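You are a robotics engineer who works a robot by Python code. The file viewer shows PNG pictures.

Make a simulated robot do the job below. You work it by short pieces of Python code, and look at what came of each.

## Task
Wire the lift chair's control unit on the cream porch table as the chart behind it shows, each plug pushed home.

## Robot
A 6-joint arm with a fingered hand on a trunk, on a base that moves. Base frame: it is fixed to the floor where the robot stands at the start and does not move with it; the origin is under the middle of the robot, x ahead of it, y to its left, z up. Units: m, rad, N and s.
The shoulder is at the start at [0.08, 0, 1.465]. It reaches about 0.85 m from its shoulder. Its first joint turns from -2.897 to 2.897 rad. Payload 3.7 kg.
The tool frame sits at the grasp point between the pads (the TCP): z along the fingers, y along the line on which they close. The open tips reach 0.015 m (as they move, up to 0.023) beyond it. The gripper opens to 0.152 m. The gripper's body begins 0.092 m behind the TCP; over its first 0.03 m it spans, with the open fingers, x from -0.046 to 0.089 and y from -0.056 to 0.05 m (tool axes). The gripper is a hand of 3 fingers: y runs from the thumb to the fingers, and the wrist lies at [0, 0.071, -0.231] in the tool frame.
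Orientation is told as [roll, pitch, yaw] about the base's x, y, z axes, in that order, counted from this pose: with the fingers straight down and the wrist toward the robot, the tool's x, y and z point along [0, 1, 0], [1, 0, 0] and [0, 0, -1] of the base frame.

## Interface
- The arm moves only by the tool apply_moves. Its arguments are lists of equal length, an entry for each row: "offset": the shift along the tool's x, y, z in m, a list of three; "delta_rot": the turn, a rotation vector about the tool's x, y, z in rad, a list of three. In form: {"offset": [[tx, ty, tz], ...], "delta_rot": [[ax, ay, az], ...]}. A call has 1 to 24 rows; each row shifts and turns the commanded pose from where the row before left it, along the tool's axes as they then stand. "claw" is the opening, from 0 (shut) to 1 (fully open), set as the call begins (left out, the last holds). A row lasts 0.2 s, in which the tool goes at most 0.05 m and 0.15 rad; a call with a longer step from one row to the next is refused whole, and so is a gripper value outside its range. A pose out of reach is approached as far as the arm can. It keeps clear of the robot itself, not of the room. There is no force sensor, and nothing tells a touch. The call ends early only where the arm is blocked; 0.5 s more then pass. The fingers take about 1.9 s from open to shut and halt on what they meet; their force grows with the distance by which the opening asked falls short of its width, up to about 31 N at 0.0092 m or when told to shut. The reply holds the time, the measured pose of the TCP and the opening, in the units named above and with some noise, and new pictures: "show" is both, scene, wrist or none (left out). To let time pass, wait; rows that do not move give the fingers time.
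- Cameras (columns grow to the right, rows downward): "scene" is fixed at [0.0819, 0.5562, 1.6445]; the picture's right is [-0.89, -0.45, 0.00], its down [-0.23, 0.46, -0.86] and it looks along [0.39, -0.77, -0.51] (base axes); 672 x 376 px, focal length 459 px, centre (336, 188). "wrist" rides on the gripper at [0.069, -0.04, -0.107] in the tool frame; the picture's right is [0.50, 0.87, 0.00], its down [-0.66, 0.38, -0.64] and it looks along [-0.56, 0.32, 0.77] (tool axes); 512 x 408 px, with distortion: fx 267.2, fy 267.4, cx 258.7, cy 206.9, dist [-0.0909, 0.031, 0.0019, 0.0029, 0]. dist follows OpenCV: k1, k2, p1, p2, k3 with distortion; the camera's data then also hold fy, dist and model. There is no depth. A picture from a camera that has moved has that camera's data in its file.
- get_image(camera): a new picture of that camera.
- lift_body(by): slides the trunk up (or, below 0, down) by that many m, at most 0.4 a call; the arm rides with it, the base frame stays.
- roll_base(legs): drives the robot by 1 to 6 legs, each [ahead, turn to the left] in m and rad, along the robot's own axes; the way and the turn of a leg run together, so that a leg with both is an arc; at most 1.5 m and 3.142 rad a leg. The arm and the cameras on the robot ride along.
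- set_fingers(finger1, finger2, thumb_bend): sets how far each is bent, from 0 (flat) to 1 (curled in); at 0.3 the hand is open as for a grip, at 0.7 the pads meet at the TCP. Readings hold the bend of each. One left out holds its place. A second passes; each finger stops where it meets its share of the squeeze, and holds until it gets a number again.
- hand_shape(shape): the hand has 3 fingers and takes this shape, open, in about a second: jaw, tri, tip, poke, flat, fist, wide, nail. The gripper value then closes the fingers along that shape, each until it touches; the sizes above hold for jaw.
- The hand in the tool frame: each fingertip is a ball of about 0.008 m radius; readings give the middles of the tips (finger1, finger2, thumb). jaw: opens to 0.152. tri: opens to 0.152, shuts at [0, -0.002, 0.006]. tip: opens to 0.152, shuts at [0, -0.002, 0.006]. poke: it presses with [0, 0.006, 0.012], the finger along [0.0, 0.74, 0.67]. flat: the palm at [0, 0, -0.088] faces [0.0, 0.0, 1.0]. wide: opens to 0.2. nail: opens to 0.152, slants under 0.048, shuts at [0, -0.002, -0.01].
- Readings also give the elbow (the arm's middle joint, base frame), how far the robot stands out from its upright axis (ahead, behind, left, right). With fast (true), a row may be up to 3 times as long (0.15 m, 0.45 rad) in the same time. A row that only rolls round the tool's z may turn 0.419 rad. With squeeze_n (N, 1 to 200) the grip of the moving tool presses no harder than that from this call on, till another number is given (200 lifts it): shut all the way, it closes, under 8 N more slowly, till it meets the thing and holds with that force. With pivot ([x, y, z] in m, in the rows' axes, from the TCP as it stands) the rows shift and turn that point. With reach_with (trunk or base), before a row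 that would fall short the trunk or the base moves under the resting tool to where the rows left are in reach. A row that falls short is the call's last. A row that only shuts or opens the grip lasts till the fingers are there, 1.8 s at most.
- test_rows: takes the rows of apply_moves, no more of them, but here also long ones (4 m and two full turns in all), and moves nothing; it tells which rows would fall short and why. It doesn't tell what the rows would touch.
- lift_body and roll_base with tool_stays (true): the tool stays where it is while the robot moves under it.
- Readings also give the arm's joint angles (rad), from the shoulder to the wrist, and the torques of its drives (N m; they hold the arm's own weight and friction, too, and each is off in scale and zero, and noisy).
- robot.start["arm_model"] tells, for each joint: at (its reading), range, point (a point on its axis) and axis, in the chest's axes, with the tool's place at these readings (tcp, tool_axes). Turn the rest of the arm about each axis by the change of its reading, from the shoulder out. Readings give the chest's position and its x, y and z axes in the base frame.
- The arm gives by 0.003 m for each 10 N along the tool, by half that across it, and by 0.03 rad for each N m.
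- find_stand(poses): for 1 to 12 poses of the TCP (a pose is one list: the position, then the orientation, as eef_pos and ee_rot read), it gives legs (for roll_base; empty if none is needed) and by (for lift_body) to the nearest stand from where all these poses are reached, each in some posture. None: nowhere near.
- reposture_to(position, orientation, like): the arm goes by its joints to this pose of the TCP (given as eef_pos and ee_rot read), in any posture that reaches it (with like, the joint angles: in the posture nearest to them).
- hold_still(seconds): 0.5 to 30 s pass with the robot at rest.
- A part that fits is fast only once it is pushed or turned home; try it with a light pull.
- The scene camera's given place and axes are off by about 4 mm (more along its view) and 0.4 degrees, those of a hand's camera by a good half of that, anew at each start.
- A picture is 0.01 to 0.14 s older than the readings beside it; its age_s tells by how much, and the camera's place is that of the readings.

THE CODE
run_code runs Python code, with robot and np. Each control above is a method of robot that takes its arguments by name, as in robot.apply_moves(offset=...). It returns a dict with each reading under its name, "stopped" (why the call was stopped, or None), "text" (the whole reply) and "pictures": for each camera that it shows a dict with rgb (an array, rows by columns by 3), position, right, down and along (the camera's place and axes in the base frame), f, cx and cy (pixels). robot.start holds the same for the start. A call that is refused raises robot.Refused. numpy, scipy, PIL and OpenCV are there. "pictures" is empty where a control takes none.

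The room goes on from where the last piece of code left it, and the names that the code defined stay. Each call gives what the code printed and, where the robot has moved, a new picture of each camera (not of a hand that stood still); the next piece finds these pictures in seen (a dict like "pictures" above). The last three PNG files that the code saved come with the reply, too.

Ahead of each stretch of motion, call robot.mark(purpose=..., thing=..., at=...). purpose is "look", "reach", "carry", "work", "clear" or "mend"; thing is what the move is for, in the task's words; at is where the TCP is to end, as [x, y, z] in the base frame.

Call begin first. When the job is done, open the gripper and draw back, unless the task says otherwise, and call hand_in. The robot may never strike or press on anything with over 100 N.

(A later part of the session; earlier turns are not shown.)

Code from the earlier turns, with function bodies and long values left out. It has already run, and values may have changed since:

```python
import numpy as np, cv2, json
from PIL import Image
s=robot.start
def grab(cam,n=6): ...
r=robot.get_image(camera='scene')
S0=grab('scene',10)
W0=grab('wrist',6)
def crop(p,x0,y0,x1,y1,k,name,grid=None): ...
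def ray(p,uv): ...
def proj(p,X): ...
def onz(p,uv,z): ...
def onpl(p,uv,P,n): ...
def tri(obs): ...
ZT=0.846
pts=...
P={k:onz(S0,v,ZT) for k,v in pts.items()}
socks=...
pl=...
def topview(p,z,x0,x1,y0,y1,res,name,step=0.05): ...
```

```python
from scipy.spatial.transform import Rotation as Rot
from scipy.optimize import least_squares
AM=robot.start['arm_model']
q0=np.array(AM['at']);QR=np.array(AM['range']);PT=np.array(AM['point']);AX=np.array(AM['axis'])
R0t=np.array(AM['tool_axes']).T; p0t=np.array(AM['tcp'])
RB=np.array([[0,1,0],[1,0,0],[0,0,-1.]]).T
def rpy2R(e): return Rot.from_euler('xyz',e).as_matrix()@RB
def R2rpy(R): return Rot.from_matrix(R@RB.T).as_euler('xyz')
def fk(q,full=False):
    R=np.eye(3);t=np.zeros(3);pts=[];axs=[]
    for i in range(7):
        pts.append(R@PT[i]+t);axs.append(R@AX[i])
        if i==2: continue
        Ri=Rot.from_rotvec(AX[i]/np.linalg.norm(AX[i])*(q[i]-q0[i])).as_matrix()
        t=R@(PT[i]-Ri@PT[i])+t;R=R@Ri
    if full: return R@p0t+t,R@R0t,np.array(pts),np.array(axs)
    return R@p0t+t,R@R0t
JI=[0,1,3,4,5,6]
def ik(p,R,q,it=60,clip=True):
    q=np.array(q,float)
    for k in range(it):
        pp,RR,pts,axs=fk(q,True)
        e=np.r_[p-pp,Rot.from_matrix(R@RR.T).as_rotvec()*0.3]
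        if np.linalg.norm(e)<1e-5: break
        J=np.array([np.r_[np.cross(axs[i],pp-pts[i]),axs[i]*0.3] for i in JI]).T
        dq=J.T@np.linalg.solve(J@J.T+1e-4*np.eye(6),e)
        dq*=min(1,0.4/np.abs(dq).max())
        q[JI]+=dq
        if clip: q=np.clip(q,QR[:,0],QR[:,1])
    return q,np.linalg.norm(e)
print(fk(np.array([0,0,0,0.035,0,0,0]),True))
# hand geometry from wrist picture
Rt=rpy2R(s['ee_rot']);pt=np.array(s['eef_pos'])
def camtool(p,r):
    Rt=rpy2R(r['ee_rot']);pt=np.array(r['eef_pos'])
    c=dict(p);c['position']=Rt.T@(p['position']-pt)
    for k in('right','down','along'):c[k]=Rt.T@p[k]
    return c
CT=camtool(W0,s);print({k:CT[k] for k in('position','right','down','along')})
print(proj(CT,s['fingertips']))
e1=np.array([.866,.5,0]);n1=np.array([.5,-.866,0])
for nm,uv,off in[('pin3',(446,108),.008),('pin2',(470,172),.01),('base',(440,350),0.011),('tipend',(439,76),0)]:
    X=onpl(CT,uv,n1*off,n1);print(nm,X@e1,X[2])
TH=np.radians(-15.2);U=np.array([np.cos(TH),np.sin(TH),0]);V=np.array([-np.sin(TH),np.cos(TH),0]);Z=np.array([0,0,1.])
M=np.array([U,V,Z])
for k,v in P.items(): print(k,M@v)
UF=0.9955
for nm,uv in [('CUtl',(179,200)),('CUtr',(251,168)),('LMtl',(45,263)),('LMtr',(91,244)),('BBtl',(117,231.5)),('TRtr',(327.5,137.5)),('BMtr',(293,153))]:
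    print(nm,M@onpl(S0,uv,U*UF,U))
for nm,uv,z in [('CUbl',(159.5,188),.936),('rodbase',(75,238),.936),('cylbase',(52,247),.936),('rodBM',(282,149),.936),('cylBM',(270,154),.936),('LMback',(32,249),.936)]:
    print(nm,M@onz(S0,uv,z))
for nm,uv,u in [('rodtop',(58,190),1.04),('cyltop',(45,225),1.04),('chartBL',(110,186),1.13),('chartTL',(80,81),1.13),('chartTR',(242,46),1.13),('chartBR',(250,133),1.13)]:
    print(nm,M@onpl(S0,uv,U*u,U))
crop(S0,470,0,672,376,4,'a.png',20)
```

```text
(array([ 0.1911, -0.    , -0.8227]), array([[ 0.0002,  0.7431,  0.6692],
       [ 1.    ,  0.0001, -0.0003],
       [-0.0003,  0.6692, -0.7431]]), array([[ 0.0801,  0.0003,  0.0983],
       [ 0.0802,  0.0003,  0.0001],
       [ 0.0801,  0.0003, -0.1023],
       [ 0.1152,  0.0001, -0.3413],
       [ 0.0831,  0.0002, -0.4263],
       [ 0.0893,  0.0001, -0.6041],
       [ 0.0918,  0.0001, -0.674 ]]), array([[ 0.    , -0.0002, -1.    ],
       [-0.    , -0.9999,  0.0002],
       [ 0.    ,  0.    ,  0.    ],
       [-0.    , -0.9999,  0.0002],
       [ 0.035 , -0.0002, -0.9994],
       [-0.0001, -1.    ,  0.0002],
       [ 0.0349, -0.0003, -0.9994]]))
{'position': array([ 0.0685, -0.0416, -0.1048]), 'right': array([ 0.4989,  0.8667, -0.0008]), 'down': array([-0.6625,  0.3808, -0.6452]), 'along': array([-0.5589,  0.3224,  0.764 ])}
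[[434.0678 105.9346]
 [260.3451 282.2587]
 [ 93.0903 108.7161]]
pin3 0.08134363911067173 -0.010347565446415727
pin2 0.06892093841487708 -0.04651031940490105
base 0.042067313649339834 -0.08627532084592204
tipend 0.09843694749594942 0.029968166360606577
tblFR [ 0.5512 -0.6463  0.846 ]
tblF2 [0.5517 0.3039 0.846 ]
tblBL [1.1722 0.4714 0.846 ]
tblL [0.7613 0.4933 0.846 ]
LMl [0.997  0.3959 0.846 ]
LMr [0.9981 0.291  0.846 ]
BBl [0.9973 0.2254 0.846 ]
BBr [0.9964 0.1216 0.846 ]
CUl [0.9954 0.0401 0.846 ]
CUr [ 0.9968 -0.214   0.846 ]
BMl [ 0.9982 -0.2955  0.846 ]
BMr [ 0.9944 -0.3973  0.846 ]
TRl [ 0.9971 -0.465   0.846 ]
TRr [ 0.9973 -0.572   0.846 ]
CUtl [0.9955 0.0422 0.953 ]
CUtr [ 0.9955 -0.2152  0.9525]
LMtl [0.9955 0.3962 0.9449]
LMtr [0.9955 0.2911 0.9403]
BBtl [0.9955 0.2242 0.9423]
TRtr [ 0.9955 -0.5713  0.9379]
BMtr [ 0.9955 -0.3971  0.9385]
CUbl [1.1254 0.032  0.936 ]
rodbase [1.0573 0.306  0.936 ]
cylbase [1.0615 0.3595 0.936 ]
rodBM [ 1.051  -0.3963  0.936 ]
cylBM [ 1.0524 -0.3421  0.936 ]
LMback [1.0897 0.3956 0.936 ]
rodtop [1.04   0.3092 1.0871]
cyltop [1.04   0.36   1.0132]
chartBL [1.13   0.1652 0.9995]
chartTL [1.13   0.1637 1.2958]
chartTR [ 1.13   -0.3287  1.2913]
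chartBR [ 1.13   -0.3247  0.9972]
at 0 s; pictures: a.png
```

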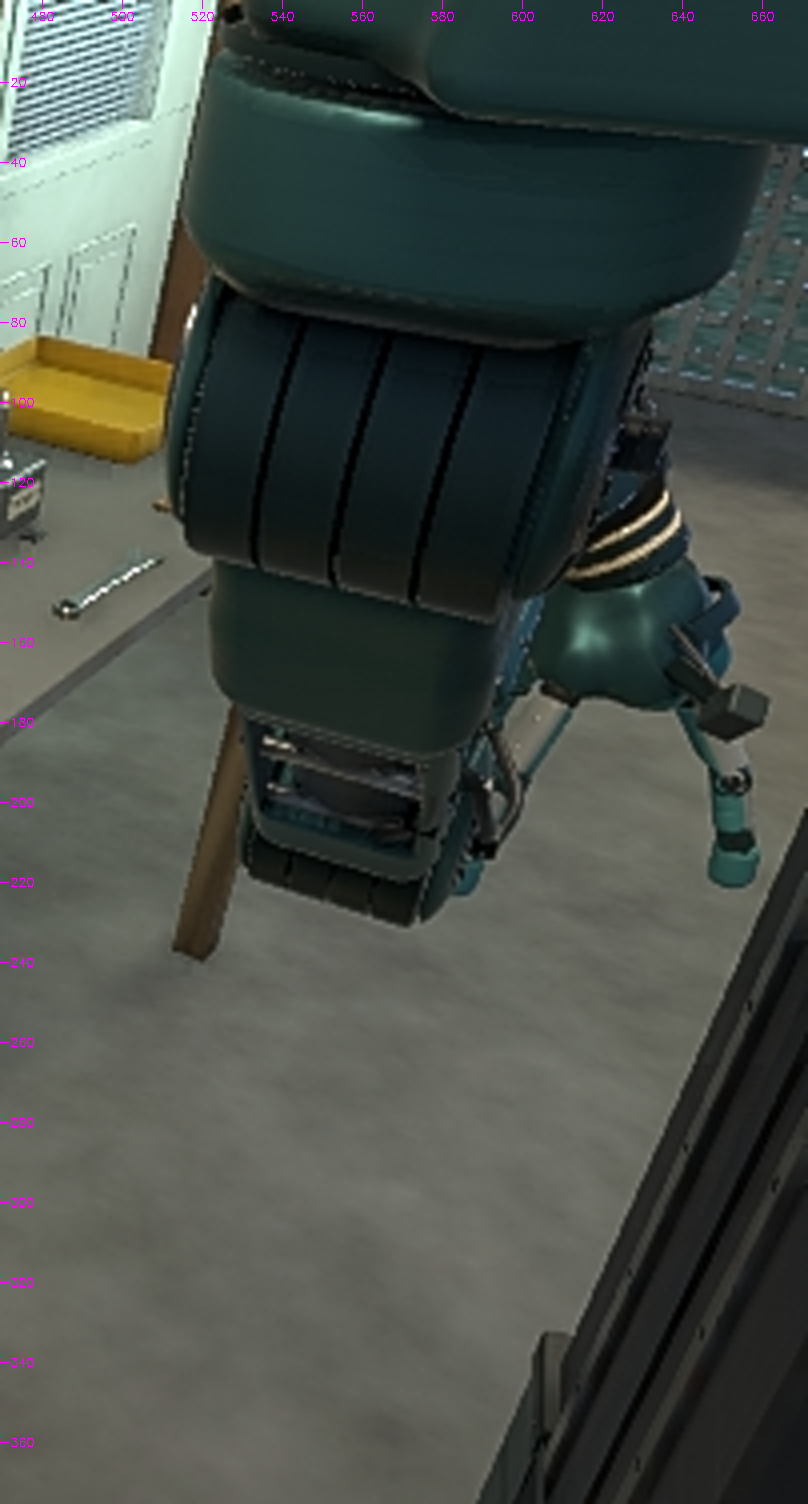

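```python
def Rg(d,tilt,roll=0):
    d=np.array(d,float);d/=np.linalg.norm(d);t=np.radians(tilt)
    up=Z-d*(d@Z);up/=np.linalg.norm(up)
    z=-up*np.cos(t)+d*np.sin(t);x=-d*np.cos(t)-up*np.sin(t)
    return Rot.from_rotvec(d*np.radians(roll)).as_matrix()@np.array([x,np.cross(z,x),z]).T
# analytic-ish IK: planar arm for wrist, then wrist angles numerically
_,_,pz,az=fk(np.zeros(7),True)
SH=pz[1].copy();EL=pz[3];WR=pz[5]
_,Rz,_,_=fk(np.zeros(7),True);pz0=fk(np.zeros(7))[0]
WT=Rz.T@(WR-pz0);A7=Rz.T@az[6];print(WT,A7)
L1=np.linalg.norm(EL-SH);L2=np.linalg.norm(WR-EL)
a1=np.arctan2((EL-SH)[0],-(EL-SH)[2]);a2=np.arctan2((WR-EL)[0],-(WR-EL)[2]);print(L1,L2,a1,a2)
def aik(p,R):
    w=p+R@WT-SH;out=[]
    D=np.linalg.norm(w)
    if D>L1+L2: return out
    c=(D*D-L1*L1-L2*L2)/(2*L1*L2)
    if c<-1: return out
    g=np.arccos(c);q1=-np.arctan2(w[1],w[0]);rho=np.hypot(w[0],w[1])
    ph=np.arctan2(rho,-w[2]);b=np.arctan2(L2*np.sin(g),L1+L2*np.cos(g))
    q=np.array([q1,ph-b-a1,0,g-(a2-a1),0,0,0])
    _,Rr,pts,axs=fk(q,True)
    B=np.array([np.cross(axs[5],axs[4]),axs[5],axs[4]]).T
    E=B.T@R@Rr.T@B
    e=Rot.from_matrix(E).as_euler('ZYZ')
    for ee in (e,np.array([e[0]+np.pi,-e[1],e[2]+np.pi])):
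        qq=q.copy();qq[4:]=(ee+np.pi)%(2*np.pi)-np.pi;out.append(qq)
    return out
print(aik(p0t,R0t),q0)
SV={'LM':.342,'BB':.173,'1':.003,'2':-.057,'3':-.117,'4':-.178,'BM':-.348,'TR':-.52}
eu,ev=np.array([1.,0,0]),np.array([0,1.,0])
def tasks(t):
    T={}
    for k,v in SV.items(): T[k]=(np.array([.975,v+.01,.891]),Rg(eu,t))
    for k,(u,v,sg) in {'y1':(.758,-.225,1),'y2':(.718,-.225,1),'b1':(.686,.11,1),'b2':(.646,.11,1),'g1':(.733,-.505,-1),'g2':(.693,-.505,-1),'r1':(.632,-.445,-1),'r2':(.592,-.445,-1)}.items():
        T[k]=(np.array([u,v,.862]),Rg(ev*sg,t))
    return T
def marg(q): return min(min(q[i]-QR[i,0],QR[i,1]-q[i]) for i in JI)
for us,vs in [(.45,-.02),(.52,-.02),(.58,-.02)]:
  for zs in (1.25,1.35,1.45):
    print('shoulder',us,vs,zs)
    for k,(p,R) in tasks(20).items():
        sol=aik(p-np.array([us-.08,vs,zs]),R)
        if not sol: print('   ',k,'far');continue
        q=[x for x in sol if x[5]<0][0]
        print('   ',k,np.round(q[JI],2),'m %.2f'%marg(q),'elbz %.2f'%(fk(q,True)[2][3][2]+zs))
```

```text
bz 0.98
    4 [ 0.17  0.59  1.6  -0.63 -1.68 -1.85] m 0.32 elbz 0.99
    BM [ 0.51  0.75  1.27 -0.46 -1.4  -2.02] m 0.61 elbz 1.03
    TR far
    y1 [ 0.88  0.34  1.92  0.76 -1.87  2.78] m 0.14 elbz 0.94
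    y2 [ 0.96  0.28  2.02  0.81 -1.94  2.76] m 0.06 elbz 0.93
    b1 [-0.3  -0.19  2.59  0.06 -1.64 -2.69] m -0.03 elbz 0.91
    b2 [-0.39 -0.31  2.69  0.   -1.61 -2.63] m -0.12 elbz 0.91
    g1 [ 0.85  0.83  0.99 -0.8  -1.98 -1.  ] m 0.03 elbz 1.05
    g2 [ 0.91  0.74  1.19 -0.83 -2.01 -1.12] m -0.00 elbz 1.02
    r1 [ 0.94  0.49  1.66 -0.92 -2.13 -1.34] m -0.13 elbz 0.96
    r2 [ 1.02  0.43  1.77 -0.92 -2.11 -1.43] m -0.10 elbz 0.95
shoulder 0.45 -0.02 1.35
    LM far
    BB [-0.55  0.76  0.88 -0.77 -1.73 -0.98] m 0.28 elbz 1.13
    1 [-0.23  0.51  1.34 -0.76 -1.66 -1.36] m 0.34 elbz 1.07
    2 [-0.1   0.48  1.4  -0.73 -1.6  -1.47] m 0.41 elbz 1.06
    3 [ 0.04  0.47  1.41 -0.69 -1.52 -1.57] m 0.49 elbz 1.06
    4 [ 0.17  0.49  1.37 -0.64 -1.43 -1.66] m 0.58 elbz 1.07
    BM [ 0.51  0.7   0.99 -0.51 -1.1  -1.86] m 0.90 elbz 1.11
    TR far
    y1 [ 0.88  0.23  1.68  0.72 -1.61  2.54] m 0.40 elbz 1.03
    y2 [ 0.96  0.16  1.77  0.75 -1.69  2.49] m 0.32 elbz 1.02
    b1 [-0.3  -0.35  2.29  0.07 -1.17 -2.72] m 0.28 elbz 1.02
    b2 [-0.39 -0.47  2.36  0.   -1.12 -2.63] m 0.20 elbz 1.03
    g1 [ 0.85  0.9   0.47 -0.72 -1.65 -0.68] m 0.36 elbz 1.17
    g2 [ 0.91  0.72  0.83 -0.75 -1.75 -0.85] m 0.26 elbz 1.12
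    r1 [ 0.94  0.4   1.41 -0.8  -1.91 -1.05] m 0.09 elbz 1.05
    r2 [ 1.02  0.34  1.52 -0.8  -1.89 -1.14] m 0.12 elbz 1.04
shoulder 0.45 -0.02 1.45
    LM far
    BB far
    1 [-0.23  0.53  0.93 -0.77 -1.38 -1.09] m 0.63 elbz 1.17
    2 [-0.1   0.49  1.   -0.76 -1.31 -1.21] m 0.70 elbz 1.16
    3 [ 0.04  0.48  1.01 -0.74 -1.22 -1.32] m 0.78 elbz 1.16
    4 [ 0.17  0.5   0.97 -0.71 -1.12 -1.41] m 0.89 elbz 1.17
    BM far
    TR far
    y1 [ 0.88  0.22  1.3   0.75 -1.33  2.28] m 0.68 elbz 1.13
    y2 [ 0.96  0.15  1.41  0.76 -1.41  2.23] m 0.60 elbz 1.12
    b1 [-0.3  -0.36  1.91  0.09 -0.79 -2.75] m 0.25 elbz 1.12
    b2 [-0.39 -0.47  1.98  0.   -0.74 -2.63] m 0.37 elbz 1.13
    g1 far
    g2 far
    r1 [ 0.94  0.44  0.97 -0.74 -1.62 -0.77] m 0.39 elbz 1.16
    r2 [ 1.02  0.35  1.11 -0.75 -1.61 -0.86] m 0.40 elbz 1.14
shoulder 0.52 -0.02 1.25
    LM [-0.87  1.07  0.59 -0.73 -1.97 -0.76] m 0.04 elbz 1.12
    BB [-0.63  0.62  1.53 -0.92 -2.14 -1.34] m -0.13 elbz 0.99
    1 [-0.27  0.43  1.89 -0.87 -2.02 -1.69] m -0.01 elbz 0.95
    2 [-0.12  0.4   1.94 -0.8  -1.95 -1.79] m 0.06 elbz 0.95
    3 [ 0.04  0.4   1.95 -0.72 -1.87 -1.88] m 0.13 elbz 0.95
    4 [ 0.2   0.42  1.92 -0.63 -1.79 -1.96] m 0.22 elbz 0.95
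    BM [ 0.58  0.58  1.61 -0.4  -1.52 -2.15] m 0.48 elbz 0.98
    TR [ 0.84  0.96  0.83 -0.27 -1.07 -2.24] m 0.76 elbz 1.08
    y1 [ 1.04  0.24  2.08  0.86 -2.    2.73] m 0.01 elbz 0.93
    y2 [ 1.15  0.19  2.15  0.92 -2.08  2.7 ] m -0.07 elbz 0.92
    b1 [-0.49 -0.42  2.75 -0.07 -1.57 -2.55] m -0.18 elbz 0.92
    b2 [-0.74 -0.56  2.81 -0.25 -1.52 -2.35] m -0.24 elbz 0.94
    g1 [ 0.96  0.68  1.3  -0.85 -2.01 -1.2 ] m -0.01 elbz 1.01
    g2 [ 1.03  0.61  1.43 -0.86 -2.01 -1.3 ] m 0.00 elbz 0.99
    r1 [ 1.09  0.39  1.83 -0.92 -2.08 -1.49] m -0.08 elbz 0.95
    r2 [ 1.18  0.35  1.9  -0.89 -2.04 -1.57] m -0.04 elbz 0.94
shoulder 0.52 -0.02 1.35
    LM far
    BB [-0.63  0.53  1.3  -0.8  -1.93 -1.07] m 0.08 elbz 1.07
    1 [-0.27  0.31  1.68 -0.78 -1.79 -1.43] m 0.22 elbz 1.04
    2 [-0.12  0.27  1.73 -0.74 -1.7  -1.54] m 0.31 elbz 1.03
    3 [ 0.04  0.27  1.73 -0.68 -1.61 -1.65] m 0.40 elbz 1.03
    4 [ 0.2   0.29  1.7  -0.62 -1.51 -1.76] m 0.50 elbz 1.03
    BM [ 0.58  0.48  1.39 -0.43 -1.23 -2.02] m 0.78 elbz 1.06
    TR far
    y1 [ 1.04  0.11  1.83  0.77 -1.74  2.45] m 0.26 elbz 1.01
    y2 [ 1.15  0.06  1.9   0.8  -1.83  2.39] m 0.18 elbz 1.01
    b1 [-0.49 -0.57  2.4  -0.08 -1.07 -2.51] m 0.16 elbz 1.04
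    b2 [-0.74 -0.68  2.45 -0.28 -1.04 -2.22] m 0.12 elbz 1.06
    g1 [ 0.96  0.64  0.99 -0.76 -1.77 -0.94] m 0.24 elbz 1.10
    g2 [ 1.03  0.56  1.15 -0.78 -1.77 -1.04] m 0.23 elbz 1.08
    r1 [ 1.09  0.29  1.59 -0.8  -1.86 -1.2 ] m 0.15 elbz 1.03
    r2 [ 1.18  0.24  1.66 -0.8  -1.81 -1.29] m 0.20 elbz 1.03
shoulder 0.52 -0.02 1.45
    LM far
    BB [-0.63  0.56  0.87 -0.74 -1.63 -0.78] m 0.37 elbz 1.18
    1 [-0.27  0.28  1.34 -0.76 -1.52 -1.17] m 0.49 elbz 1.13
    2 [-0.12  0.24  1.39 -0.74 -1.43 -1.3 ] m 0.58 elbz 1.13
    3 [ 0.04  0.23  1.4  -0.71 -1.32 -1.42] m 0.68 elbz 1.13
    4 [ 0.2   0.26  1.37 -0.66 -1.22 -1.54] m 0.79 elbz 1.13
    BM [ 0.58  0.49  0.99 -0.53 -0.88 -1.81] m 0.95 elbz 1.17
    TR far
    y1 [ 1.04  0.1   1.47  0.76 -1.47  2.19] m 0.54 elbz 1.11
    y2 [ 1.15  0.04  1.54  0.77 -1.56  2.12] m 0.45 elbz 1.11
    b1 [-0.49 -0.55  2.02 -0.11 -0.7  -2.47] m 0.53 elbz 1.14
    b2 [-0.74 -0.65  2.05 -0.38 -0.71 -2.07] m 0.51 elbz 1.16
    g1 far
    g2 [ 1.03  0.69  0.5  -0.77 -1.4  -0.68] m 0.46 elbz 1.21
    r1 [ 1.09  0.3   1.2  -0.76 -1.58 -0.93] m 0.42 elbz 1.13
    r2 [ 1.18  0.24  1.28 -0.77 -1.54 -1.02] m 0.47 elbz 1.13
shoulder 0.58 -0.02 1.25
    LM [-0.95  0.87  1.02 -0.8  -2.19 -0.88] m -0.18 elbz 1.06
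    BB [-0.71  0.5   1.77 -1.01 -2.25 -1.41] m -0.25 elbz 0.97
    1 [-0.32  0.3   2.12 -0.93 -2.1  -1.76] m -0.10 elbz 0.93
    2 [-0.14  0.27  2.18 -0.85 -2.03 -1.86] m -0.02 elbz 0.93
    3 [ 0.05  0.26  2.19 -0.74 -1.94 -1.95] m 0.06 elbz 0.93
    4 [ 0.24  0.28  2.15 -0.63 -1.86 -2.05] m 0.15 elbz 0.93
    BM [ 0.66  0.46  1.84 -0.35 -1.6  -2.25] m 0.41 elbz 0.96
    TR [ 0.93  0.8   1.16 -0.19 -1.22 -2.37] m 0.63 elbz 1.04
    y1 [ 1.21  0.17  2.18  0.95 -2.12  2.67] m -0.11 elbz 0.92
    y2 [ 1.34  0.14  2.22  1.01 -2.2   2.63] m -0.19 elbz 0.92
    b1 [-0.97 -0.62  2.82 -0.39 -1.53 -2.17] m -0.26 elbz 0.95
    b2 [-1.67 -0.67  2.84 -0.75 -1.81 -1.67] m -0.27 elbz 0.96
    g1 [ 1.07  0.58  1.49 -0.86 -2.   -1.34] m 0.01 elbz 0.98
    g2 [ 1.15  0.53  1.58 -0.85 -1.97 -1.43] m 0.03 elbz 0.97
    r1 [ 1.23  0.33  1.93 -0.88 -2.02 -1.6 ] m -0.01 elbz 0.94
    r2 [ 1.34  0.3   1.98 -0.84 -1.97 -1.68] m 0.04 elbz 0.93
shoulder 0.58 -0.02 1.35
    LM [-0.95  0.88  0.64 -0.67 -1.9  -0.59] m 0.10 elbz 1.16
    BB [-0.71  0.39  1.55 -0.84 -2.05 -1.09] m -0.05 elbz 1.05
    1 [-0.32  0.15  1.91 -0.81 -1.87 -1.45] m 0.14 elbz 1.02
    2 [-0.14  0.11  1.96 -0.75 -1.76 -1.57] m 0.25 elbz 1.01
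    3 [ 0.05  0.1   1.96 -0.68 -1.65 -1.7 ] m 0.35 elbz 1.01
    4 [ 0.24  0.13  1.93 -0.6  -1.55 -1.83] m 0.46 elbz 1.02
    BM [ 0.66  0.34  1.63 -0.37 -1.29 -2.13] m 0.72 elbz 1.04
    TR [ 0.93  0.77  0.86 -0.23 -0.89 -2.29] m 0.71 elbz 1.13
    y1 [ 1.21  0.04  1.93  0.81 -1.87  2.35] m 0.14 elbz 1.01
    y2 [ 1.34  0.01  1.96  0.83 -1.96  2.27] m 0.05 elbz 1.01
    b1 [-0.97 -0.73  2.46 -0.44 -1.09 -1.97] m 0.11 elbz 1.07
    b2 [-1.67 -0.77  2.47 -0.73 -1.46 -1.35] m 0.10 elbz 1.08
    g1 [ 1.07  0.52  1.21 -0.78 -1.77 -1.09] m 0.24 elbz 1.07
    g2 [ 1.15  0.46  1.32 -0.78 -1.74 -1.17] m 0.26 elbz 1.06
    r1 [ 1.23  0.22  1.69 -0.79 -1.78 -1.33] m 0.23 elbz 1.02
    r2 [ 1.34  0.19  1.73 -0.77 -1.72 -1.41] m 0.29 elbz 1.02
shoulder 0.58 -0.02 1.45
    LM far
    BB [-0.71  0.37  1.19 -0.74 -1.79 -0.81] m 0.22 elbz 1.14
    1 [-0.32  0.1   1.58 -0.77 -1.6  -1.18] m 0.41 elbz 1.11
    2 [-0.14  0.06  1.63 -0.74 -1.49 -1.32] m 0.52 elbz 1.11
    3 [ 0.05  0.05  1.64 -0.7  -1.36 -1.46] m 0.64 elbz 1.11
    4 [ 0.24  0.08  1.61 -0.64 -1.24 -1.61] m 0.76 elbz 1.11
    BM [ 0.66  0.31  1.28 -0.44 -0.95 -1.97] m 1.03 elbz 1.14
    TR far
    y1 [ 1.21  0.02  1.57  0.77 -1.6   2.08] m 0.41 elbz 1.11
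    y2 [ 1.34 -0.02  1.61  0.76 -1.69  1.99] m 0.31 elbz 1.11
    b1 [-0.97 -0.68  2.06 -0.57 -0.78 -1.76] m 0.47 elbz 1.16
    b2 [-1.67 -0.71  2.07 -0.79 -1.21 -1.11] m 0.44 elbz 1.17
    g1 [ 1.07  0.61  0.65 -0.77 -1.43 -0.76] m 0.58 elbz 1.19
    g2 [ 1.15  0.51  0.84 -0.77 -1.44 -0.88] m 0.57 elbz 1.17
    r1 [ 1.23  0.22  1.31 -0.77 -1.51 -1.06] m 0.50 elbz 1.12
    r2 [ 1.34  0.18  1.37 -0.76 -1.45 -1.15] m 0.56 elbz 1.12
at 0 s; pictures: none, as the robot has not moved
```

```python
def Rc(d,tilt,roll=0):
    d=np.array(d,float);d/=np.linalg.norm(d);t=np.radians(tilt)
    up=Z-d*(d@Z);up/=np.linalg.norm(up)
    z=-up*np.cos(t)+d*np.sin(t);y=d*np.cos(t)+up*np.sin(t)
    return Rot.from_rotvec(d*np.radians(roll)).as_matrix()@np.array([np.cross(y,z),y,z]).T
def tasksC(t):
    T={}
    for k,v in SV.items():
        T[k]=(np.array([.968,v,.897]),Rc(eu,t))
    for k,(u,v,sg) in {'y1':(.758,-.225,1),'y2':(.718,-.225,1),'b1':(.686,.11,1),'b2':(.646,.11,1),'g1':(.733,-.505,-1),'g2':(.693,-.505,-1),'r1':(.632,-.445,-1),'r2':(.592,-.445,-1)}.items():
        T[k]=(np.array([u,v-sg*.012,.862]),Rc(ev*sg,t))
    return T
def score(us,vs,zs,T):
    out={}
    for k,(p,R) in T.items():
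        sol=aik(p-np.array([us-.08,vs,zs]),R)
        if not sol: out[k]=-1;continue
        q=[x for x in sol if x[5]<0][0]
        out[k]=min(marg(q),q[3]-0.45)
    return out
for t in (20,30):
    T=tasksC(t);res=[]
    for us in np.arange(.40,.66,.03):
        for vs in np.arange(-.18,.03,.03):
            best={k:(-9,0) for k in T}
            for zs in np.arange(1.28,1.47,.03):
                for k,m in score(us,vs,zs,T).items():
                    if m>best[k][0]:best[k]=(m,zs)
            res.append((min(b[0] for b in best.values()),us,vs,best))
    res.sort(key=lambda a:-a[0])
    for r_ in res[:4]: print(t,np.round(r_[:3],2),{k:(round(float(m),2),round(float(z),2)) for k,(m,z) in r_[3].items()})
```

```text
20 [-0.05  0.58 -0.09] {'LM': (0.15, 1.31), 'BB': (0.18, 1.46), '1': (-0.03, 1.46), '2': (-0.05, 1.46), '3': (-0.05, 1.46), '4': (-0.03, 1.46), 'BM': (0.17, 1.46), 'TR': (0.16, 1.31), 'y1': (0.59, 1.46), 'y2': (0.59, 1.46), 'b1': (0.08, 1.46), 'b2': (0.06, 1.46), 'g1': (0.19, 1.46), 'g2': (0.15, 1.46), 'r1': (0.04, 1.46), 'r2': (0.03, 1.46)}
20 [-0.09  0.61 -0.09] {'LM': (0.16, 1.34), 'BB': (0.12, 1.46), '1': (-0.06, 1.46), '2': (-0.08, 1.46), '3': (-0.09, 1.46), '4': (-0.06, 1.46), 'BM': (0.11, 1.46), 'TR': (0.15, 1.34), 'y1': (0.62, 1.46), 'y2': (0.47, 1.46), 'b1': (0.07, 1.46), 'b2': (0.05, 1.46), 'g1': (0.16, 1.46), 'g2': (0.13, 1.46), 'r1': (0.03, 1.46), 'r2': (0.03, 1.46)}
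20 [-0.09  0.61 -0.12] {'LM': (0.11, 1.28), 'BB': (0.18, 1.46), '1': (-0.04, 1.46), '2': (-0.08, 1.46), '3': (-0.09, 1.46), '4': (-0.08, 1.46), 'BM': (0.07, 1.46), 'TR': (0.26, 1.4), 'y1': (0.61, 1.46), 'y2': (0.58, 1.46), 'b1': (0.04, 1.46), 'b2': (0.03, 1.46), 'g1': (0.11, 1.46), 'g2': (0.08, 1.46), 'r1': (0.02, 1.46), 'r2': (0.02, 1.46)}
20 [-0.09  0.61 -0.06] {'LM': (0.25, 1.4), 'BB': (0.07, 1.46), '1': (-0.08, 1.46), '2': (-0.09, 1.46), '3': (-0.08, 1.46), '4': (-0.05, 1.46), 'BM': (0.17, 1.46), 'TR': (0.09, 1.28), 'y1': (0.54, 1.46), 'y2': (0.39, 1.46), 'b1': (0.1, 1.46), 'b2': (0.09, 1.46), 'g1': (0.22, 1.46), 'g2': (0.19, 1.46), 'r1': (0.06, 1.46), 'r2': (0.06, 1.46)}
30 [ 0.13  0.55 -0.09] {'LM': (0.24, 1.31), 'BB': (0.32, 1.46), '1': (0.15, 1.46), '2': (0.13, 1.46), '3': (0.13, 1.46), '4': (0.15, 1.46), 'BM': (0.31, 1.46), 'TR': (0.23, 1.31), 'y1': (0.5, 1.46), 'y2': (0.51, 1.46), 'b1': (0.29, 1.46), 'b2': (0.29, 1.46), 'g1': (0.33, 1.46), 'g2': (0.29, 1.46), 'r1': (0.22, 1.46), 'r2': (0.21, 1.46)}
30 [ 0.1   0.58 -0.09] {'LM': (0.25, 1.34), 'BB': (0.26, 1.46), '1': (0.12, 1.46), '2': (0.1, 1.46), '3': (0.1, 1.46), '4': (0.11, 1.46), 'BM': (0.26, 1.46), 'TR': (0.24, 1.34), 'y1': (0.51, 1.46), 'y2': (0.46, 1.46), 'b1': (0.29, 1.46), 'b2': (0.29, 1.46), 'g1': (0.3, 1.46), 'g2': (0.28, 1.46), 'r1': (0.21, 1.46), 'r2': (0.21, 1.46)}
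30 [ 0.1   0.58 -0.12] {'LM': (0.17, 1.28), 'BB': (0.32, 1.46), '1': (0.13, 1.46), '2': (0.11, 1.46), '3': (0.1, 1.46), '4': (0.11, 1.46), 'BM': (0.22, 1.46), 'TR': (0.32, 1.4), 'y1': (0.5, 1.46), 'y2': (0.52, 1.46), 'b1': (0.26, 1.46), 'b2': (0.26, 1.46), 'g1': (0.27, 1.46), 'g2': (0.25, 1.46), 'r1': (0.21, 1.46), 'r2': (0.2, 1.46)}
30 [ 0.1   0.58 -0.06] {'LM': (0.31, 1.4), 'BB': (0.22, 1.46), '1': (0.11, 1.46), '2': (0.1, 1.46), '3': (0.11, 1.46), '4': (0.13, 1.46), 'BM': (0.31, 1.46), 'TR': (0.18, 1.31), 'y1': (0.52, 1.46), 'y2': (0.4, 1.46), 'b1': (0.33, 1.46), 'b2': (0.34, 1.46), 'g1': (0.35, 1.46), 'g2': (0.32, 1.46), 'r1': (0.23, 1.46), 'r2': (0.22, 1.46)}
at 0 s; pictures: none, as the robot has not moved
```

```python
robot.mark(purpose='reach',thing='yellow lead plug',at=[0.67,-0.41,0.86])
r=robot.set_fingers(finger1=0.6,finger2=0.6,thumb_bend=1.0)
print(r['text'])
W1=grab('wrist',4);S1=grab('scene',6)
crop(W1,0,0,512,408,3,'a.png',20)
crop(S1,560,110,672,240,8,'b.png',10)
print(proj(CT,r['fingertips']))
```

```text
t: 1.3
eef_pos: [-0.0547, -0.4629, 1.0974]
ee_rot: [0.001, 0.0, 0.0]
opening: 0.0221
shape: fingers
bend: [0.6, 0.6, 0.86]
fingertips: [[0.0239, 0.014, 0.0058], [-0.0237, 0.0145, 0.006], [-0.0001, 0.0193, -0.0224]]
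joint angles: [1.707, 0.637, 0.0, 1.524, -0.749, -1.932, -2.065]
joint torques: [-0.61, 14.32, -1.88, 5.96, -0.74, 0.21, 0.01]
elbow: [0.0481, -0.2302, 1.2116]
trunk travel left (down, up): [-0.825, 0.015]
robot x, y, heading: [-0.0001, 0.0006, -0.002]
stands out: [0.268, 0.268, 0.304, 0.529]
chest position: [0.0007, 0.0004, 1.4653]
chest axes: [[1.0, 0.0, 0.0], [0.0, 1.0, 0.0002], [0.0, -0.0002, 1.0]]
[[312.6747 163.8121]
 [263.0883 225.8599]
 [299.4847 241.0156]]
at 1 s; pictures: scene, wrist, a.png, b.png
```

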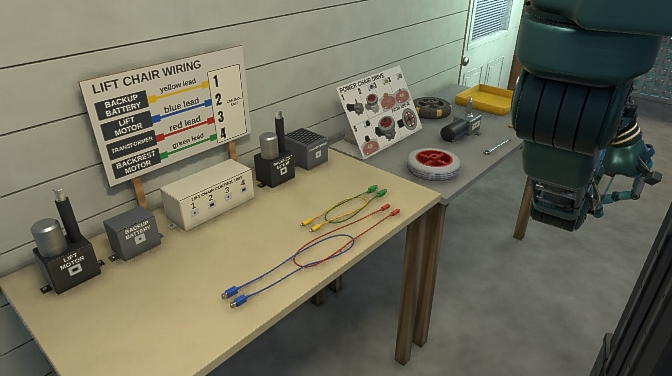

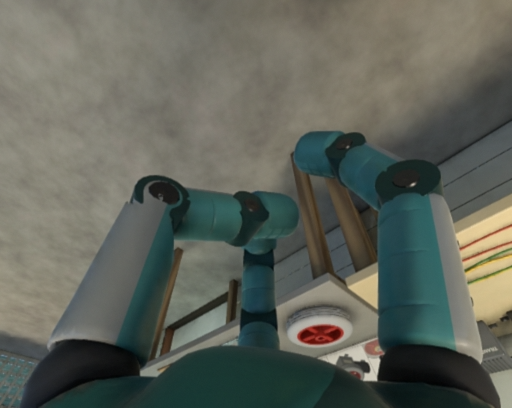

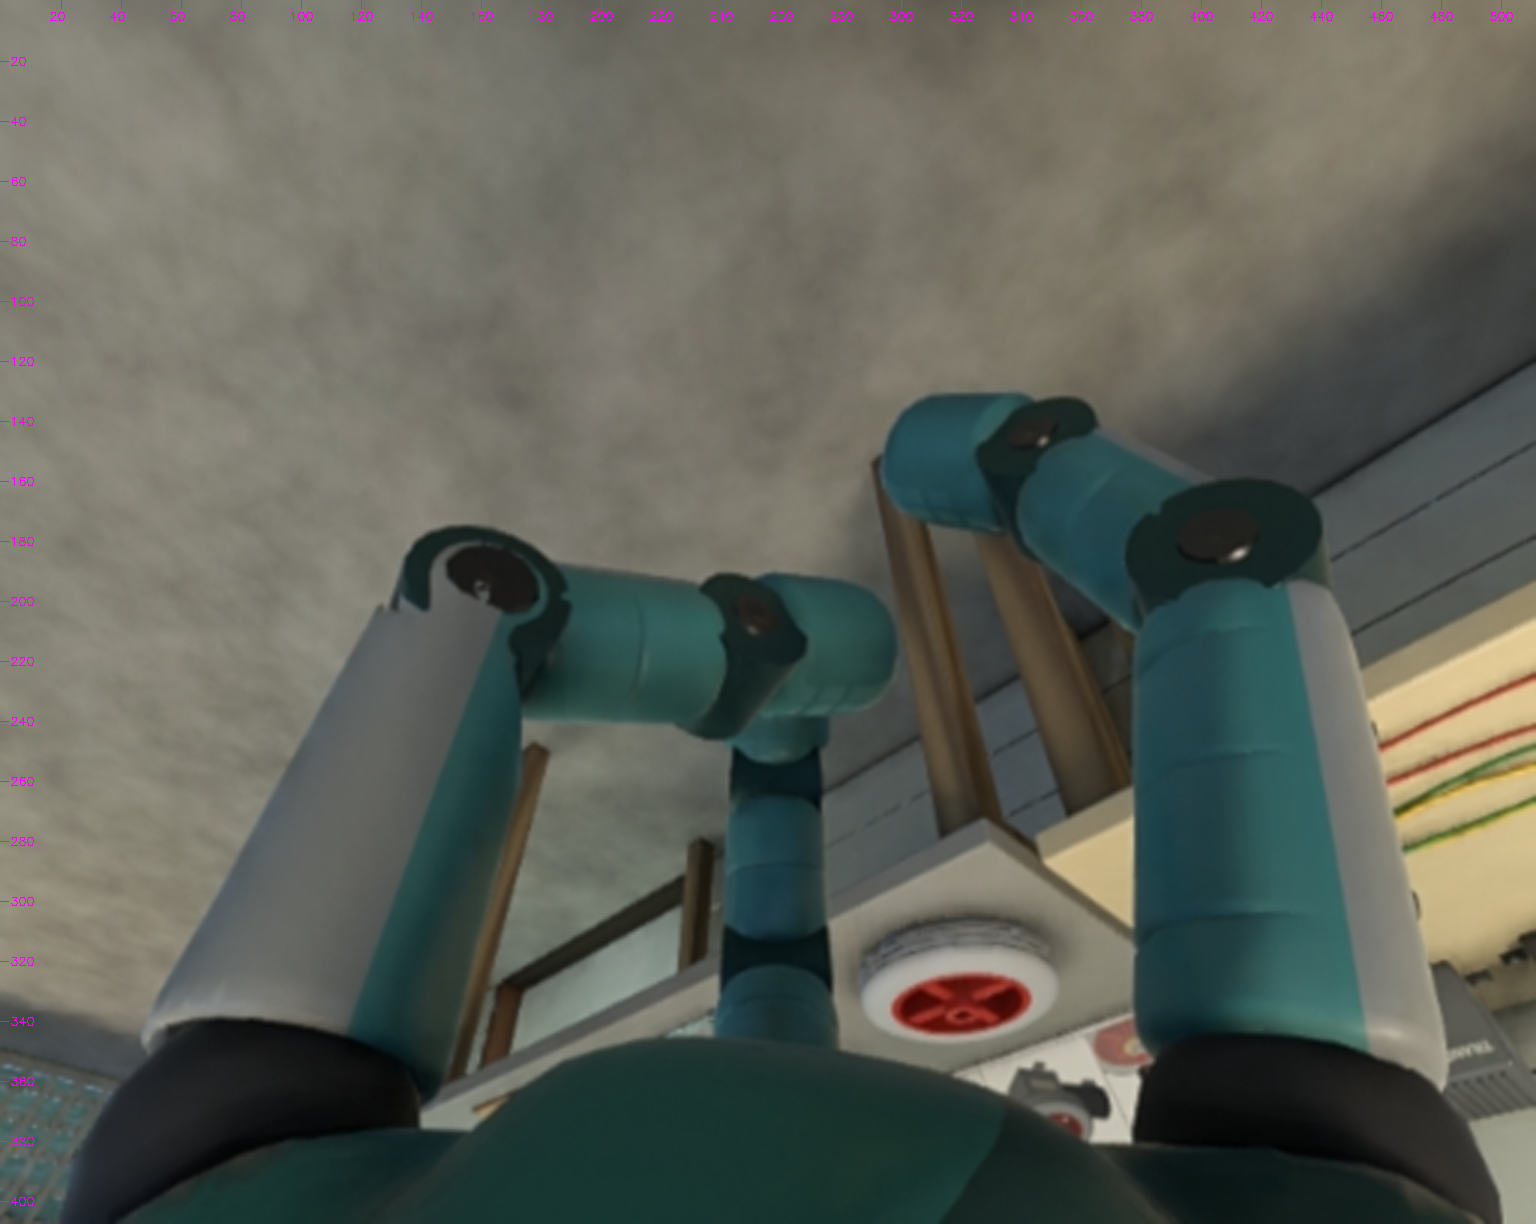

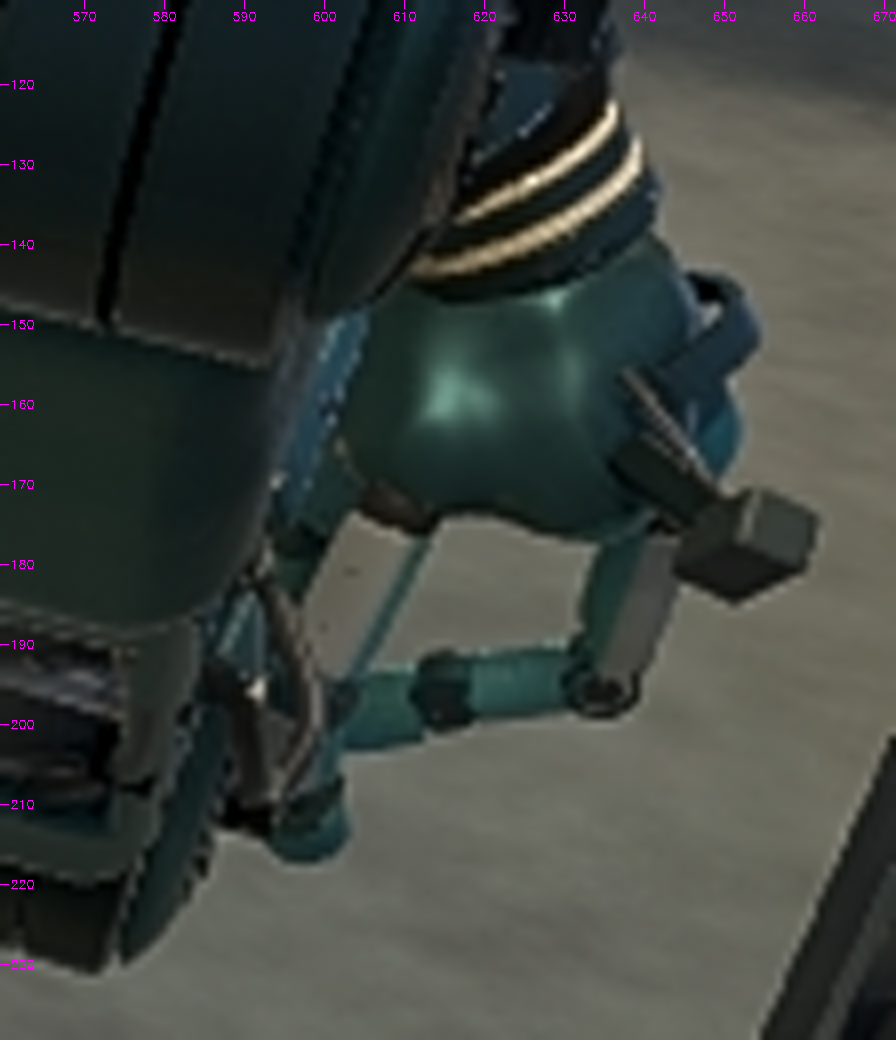

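```python
r=robot.hold_still(seconds=0.5)
print(r['bend'],r['fingertips'],r['opening'])
W1=grab('wrist',3)
im=W1['rgb'].copy()
k=4;x0,y0=120,100
c=cv2.resize(im[y0:300,x0:460],None,fx=k,fy=k,interpolation=cv2.INTER_CUBIC)
for t in r['fingertips']:
    uv=proj(CT,t)[0];dist=np.linalg.norm(np.array(t)-CT['position'])
    cv2.circle(c,(int((uv[0]-x0+.5)*k),int((uv[1]-y0+.5)*k)),int(.008/dist*267*k),(255,0,0),1)
Image.fromarray(c).save('a.png')
for nm,uv,off in[('pin3',(344,144),.009),('pin2',(405,178),.011)]:
    X=onpl(CT,uv,n1*off,n1);print('f1',nm,X@e1,X[2])
for nm,uv,off in[('pin3',(251,205),.009),('pin2',(163,192),.011)]:
    X=onpl(CT,uv,np.array([off,0,0]),np.array([1.,0,0]));print('th',nm,-X[1],X[2])
```

```text
[0.6, 0.6, 1.0] [[0.0231, 0.0136, 0.0066], [-0.0232, 0.0139, 0.0058], [0.0003, 0.029, -0.0399]] 0.0392
f1 pin3 0.04376750218552239 -0.004896776107341738
f1 pin2 0.05434343773787066 -0.0401432551996798
th pin3 0.010754965034957691 -0.024382124240284797
th pin2 0.042779485266351 -0.039284036182723595
at 2 s; pictures: scene, wrist, a.png
```

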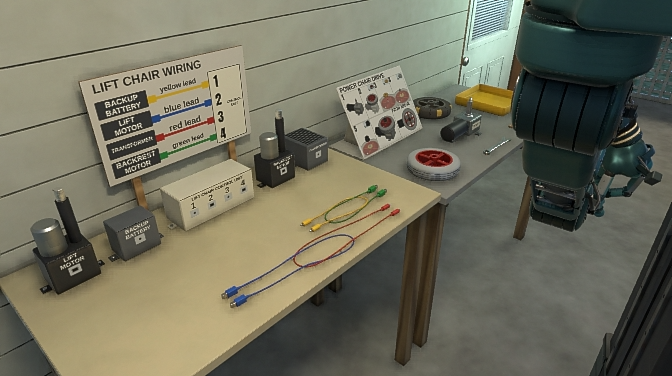

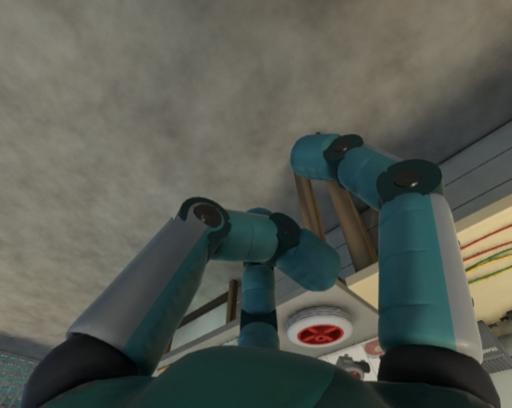

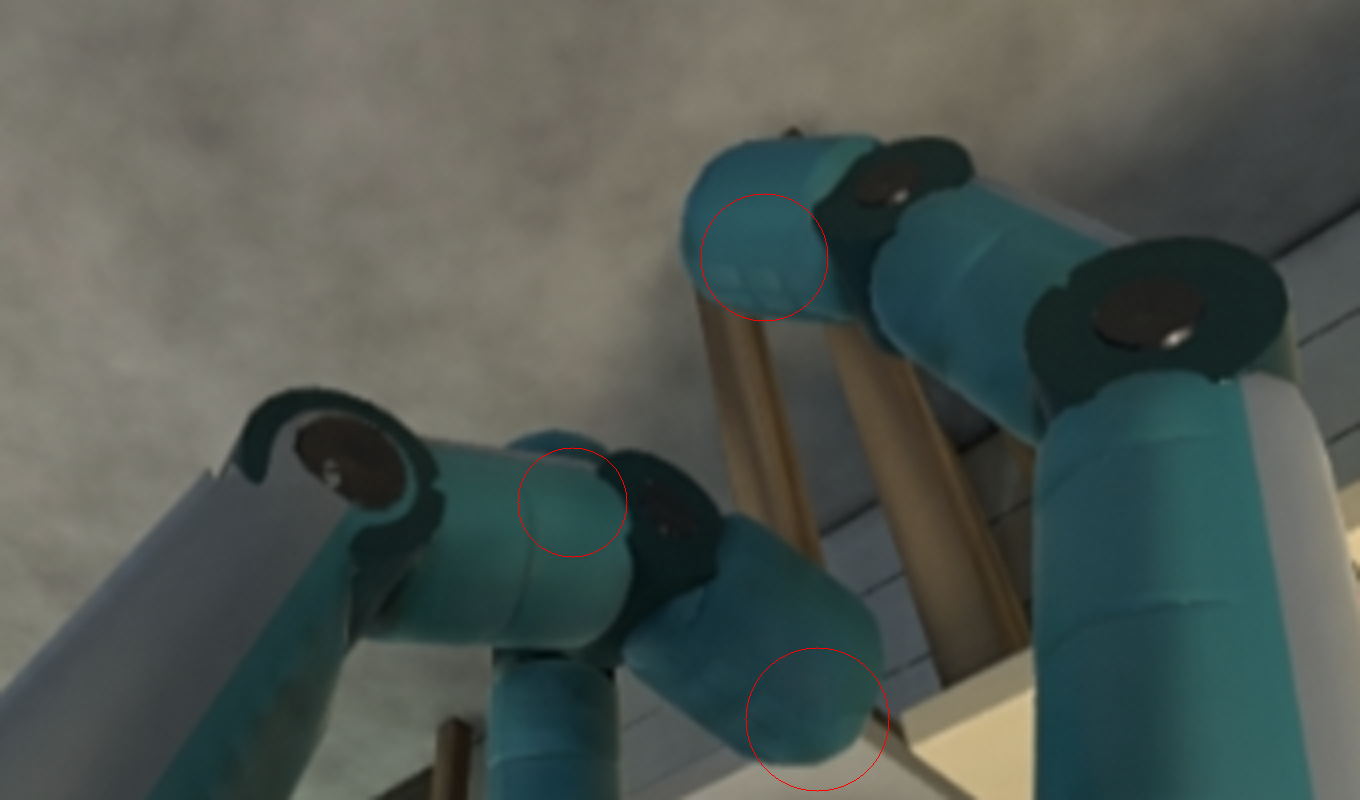

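```python
def pose(r): return np.array(r['eef_pos']),rpy2R(r['ee_rot'])
def rows_between(plist):
    off=[];rot=[]
    for (p0,R0),(p1,R1) in zip(plist[:-1],plist[1:]):
        off.append((R0.T@(p1-p0)).tolist());rot.append(Rot.from_matrix(R0.T@R1).as_rotvec().tolist())
    return off,rot
def Rz_(a): return Rot.from_euler('z',a).as_matrix()
turn=-0.75;L=0.495;Rr=L/abs(turn)
cb=np.array([Rr*np.sin(abs(turn)),-Rr*(1-np.cos(turn)),0])
print('centre',M@cb,'shoulder',M@(cb+Rz_(turn)@[.08,0,0]))
def emu(p,R,dz=0):
    pb=M.T@p;Rb=M.T@R
    return Rz_(-turn)@(pb-cb)+[0,0,dz],Rz_(-turn)@Rb
T=tasksC(30)
cur=pose(r)
for k,(p,R) in T.items():
    dz=0.14 if k in('LM','TR') else 0
    pe,Re=emu(p,R,dz)
    q=[x for x in aik(pe-[0,0,1.465],Re) if x[5]<0][0]
    print(k,np.round(q[JI],2),'elbow',fk(q,True)[2][3])
for seq in (['y1','1','y2','BB','b1','2','b2'],['y1','4','g1','BM','r1','3','r2']):
    pl_=[cur,(np.array([0.2,-0.3,1.05]),rpy2R([0,0,0.5]))]+[emu(*T[k]) for k in seq]
    o,ro=rows_between(pl_)
    print(robot.test_rows(offset=o,delta_rot=ro)['text'])
```

```text
centre [ 0.4806 -0.0529  0.    ] shoulder [ 0.5514 -0.0902  0.    ]
LM [-1.36  0.97  0.62  0.13 -1.7   0.88] elbow [ 0.1439  0.2949 -0.1639]
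BB [-1.11  0.48  1.05  0.1  -1.67  0.63] elbow [ 0.1632  0.1686 -0.2872]
1 [-0.74  0.22  1.45  0.05 -1.84  0.26] elbow [ 0.1618  0.0742 -0.3249]
2 [-0.58  0.19  1.49  0.02 -1.86  0.09] elbow [ 0.1639  0.0545 -0.3282]
3 [-0.41  0.19  1.5  -0.01 -1.86 -0.08] elbow [ 0.1712  0.0398 -0.3284]
4 [-0.25  0.22  1.45 -0.04 -1.84 -0.25] elbow [ 0.1858  0.0268 -0.3253]
BM [ 0.13  0.46  1.07 -0.1  -1.68 -0.62] elbow [ 0.2628 -0.0245 -0.2894]
TR [ 0.39  0.96  0.65 -0.13 -1.72 -0.88] elbow [ 0.3575 -0.1125 -0.1676]
y1 [ 0.29 -0.03  1.63 -0.13 -1.48 -2.34] elbow [ 0.1043 -0.007  -0.3421]
y2 [ 0.39 -0.11  1.72 -0.11 -1.48 -2.45] elbow [ 0.0783  0.0009 -0.343 ]
b1 [-1.27 -0.31  1.89 -0.12 -1.7  -0.8 ] elbow [ 0.0587 -0.0688 -0.3353]
b2 [-1.44 -0.39  1.95 -0.1  -1.7  -0.62] elbow [ 0.0677 -0.0962 -0.3289]
g1 [ 0.61  0.3   1.2   0.08 -1.66  0.48] elbow [ 0.1906 -0.0765 -0.3156]
g2 [ 0.7   0.24  1.29  0.07 -1.69  0.39] elbow [ 0.169  -0.0749 -0.3227]
r1 [ 0.81  0.01  1.6   0.05 -1.77  0.28] elbow [ 0.1056 -0.027  -0.341 ]
r2 [ 0.95 -0.02  1.62  0.02 -1.78  0.14] elbow [ 0.097  -0.0234 -0.3418]
would fall short: row 1, 2 (row 1: joint 5 at its end (1 is at the shoulder); short by 0.217 m and 0.349 rad; another posture of the arm reaches the last pose; with reach_with the robot looks for a place from which the rows are in reach)
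fingertips at the last pose, as now bent (base frame): [[0.049, 0.212, 0.863], [0.09, 0.234, 0.863], [0.074, 0.214, 0.91]]
would fall short: row 1, 2 (row 1: joint 5 at its end (1 is at the shoulder); short by 0.217 m and 0.349 rad; another posture of the arm reaches the last pose; with reach_with the robot looks for a place from which the rows are in reach)
fingertips at the last pose, as now bent (base frame): [[0.303, -0.288, 0.863], [0.263, -0.31, 0.863], [0.278, -0.29, 0.911]]
at 2 s; pictures: scene, wrist
```

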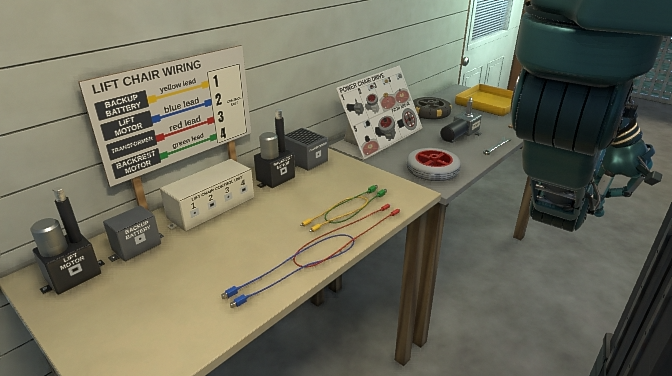

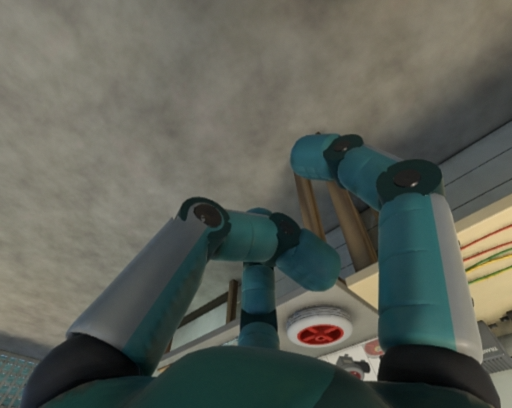

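```python
robot.mark(purpose='reach',thing='yellow lead plug',at=[0.09,-0.47,1.097])
r=robot.roll_base(legs=[[0.495,-0.75]])
print(r['text'])
print({k:v for k,v in r['pictures']['scene'].items() if k!='rgb'})
```

```text
t: 5.2
eef_pos: [0.0853, -0.4767, 1.0976]
ee_rot: [0.0, 0.0, -0.775]
opening: 0.0386
shape: fingers
bend: [0.6, 0.6, 1.0]
fingertips: [[0.0231, 0.0136, 0.0066], [-0.0232, 0.0139, 0.0058], [0.0003, 0.029, -0.0399]]
joint angles: [1.707, 0.635, 0.0, 1.525, -0.749, -1.932, -2.066]
joint torques: [-0.51, 14.28, -1.93, 5.92, -0.74, 0.17, 0.01]
elbow: [0.3237, -0.3796, 1.2109]
trunk travel left (down, up): [-0.825, 0.015]
robot x, y, heading: [0.4469, -0.1833, -0.772]
stands out: [0.268, 0.268, 0.304, 0.529]
chest position: [0.4492, -0.1848, 1.4646]
chest axes: [[0.715, -0.6991, -0.0007], [0.6991, 0.715, 0.0002], [0.0003, -0.0007, 1.0]]
{'position': array([0.0819, 0.5562, 1.6445]), 'right': array([-0.8919, -0.4522,  0.    ]), 'down': array([-0.2314,  0.4563, -0.8592]), 'along': array([ 0.3885, -0.7663, -0.5117]), 'f': 459.3, 'cx': 336.0, 'cy': 188.0, 'age_s': 0.097}
at 5 s; pictures: scene, wrist
```

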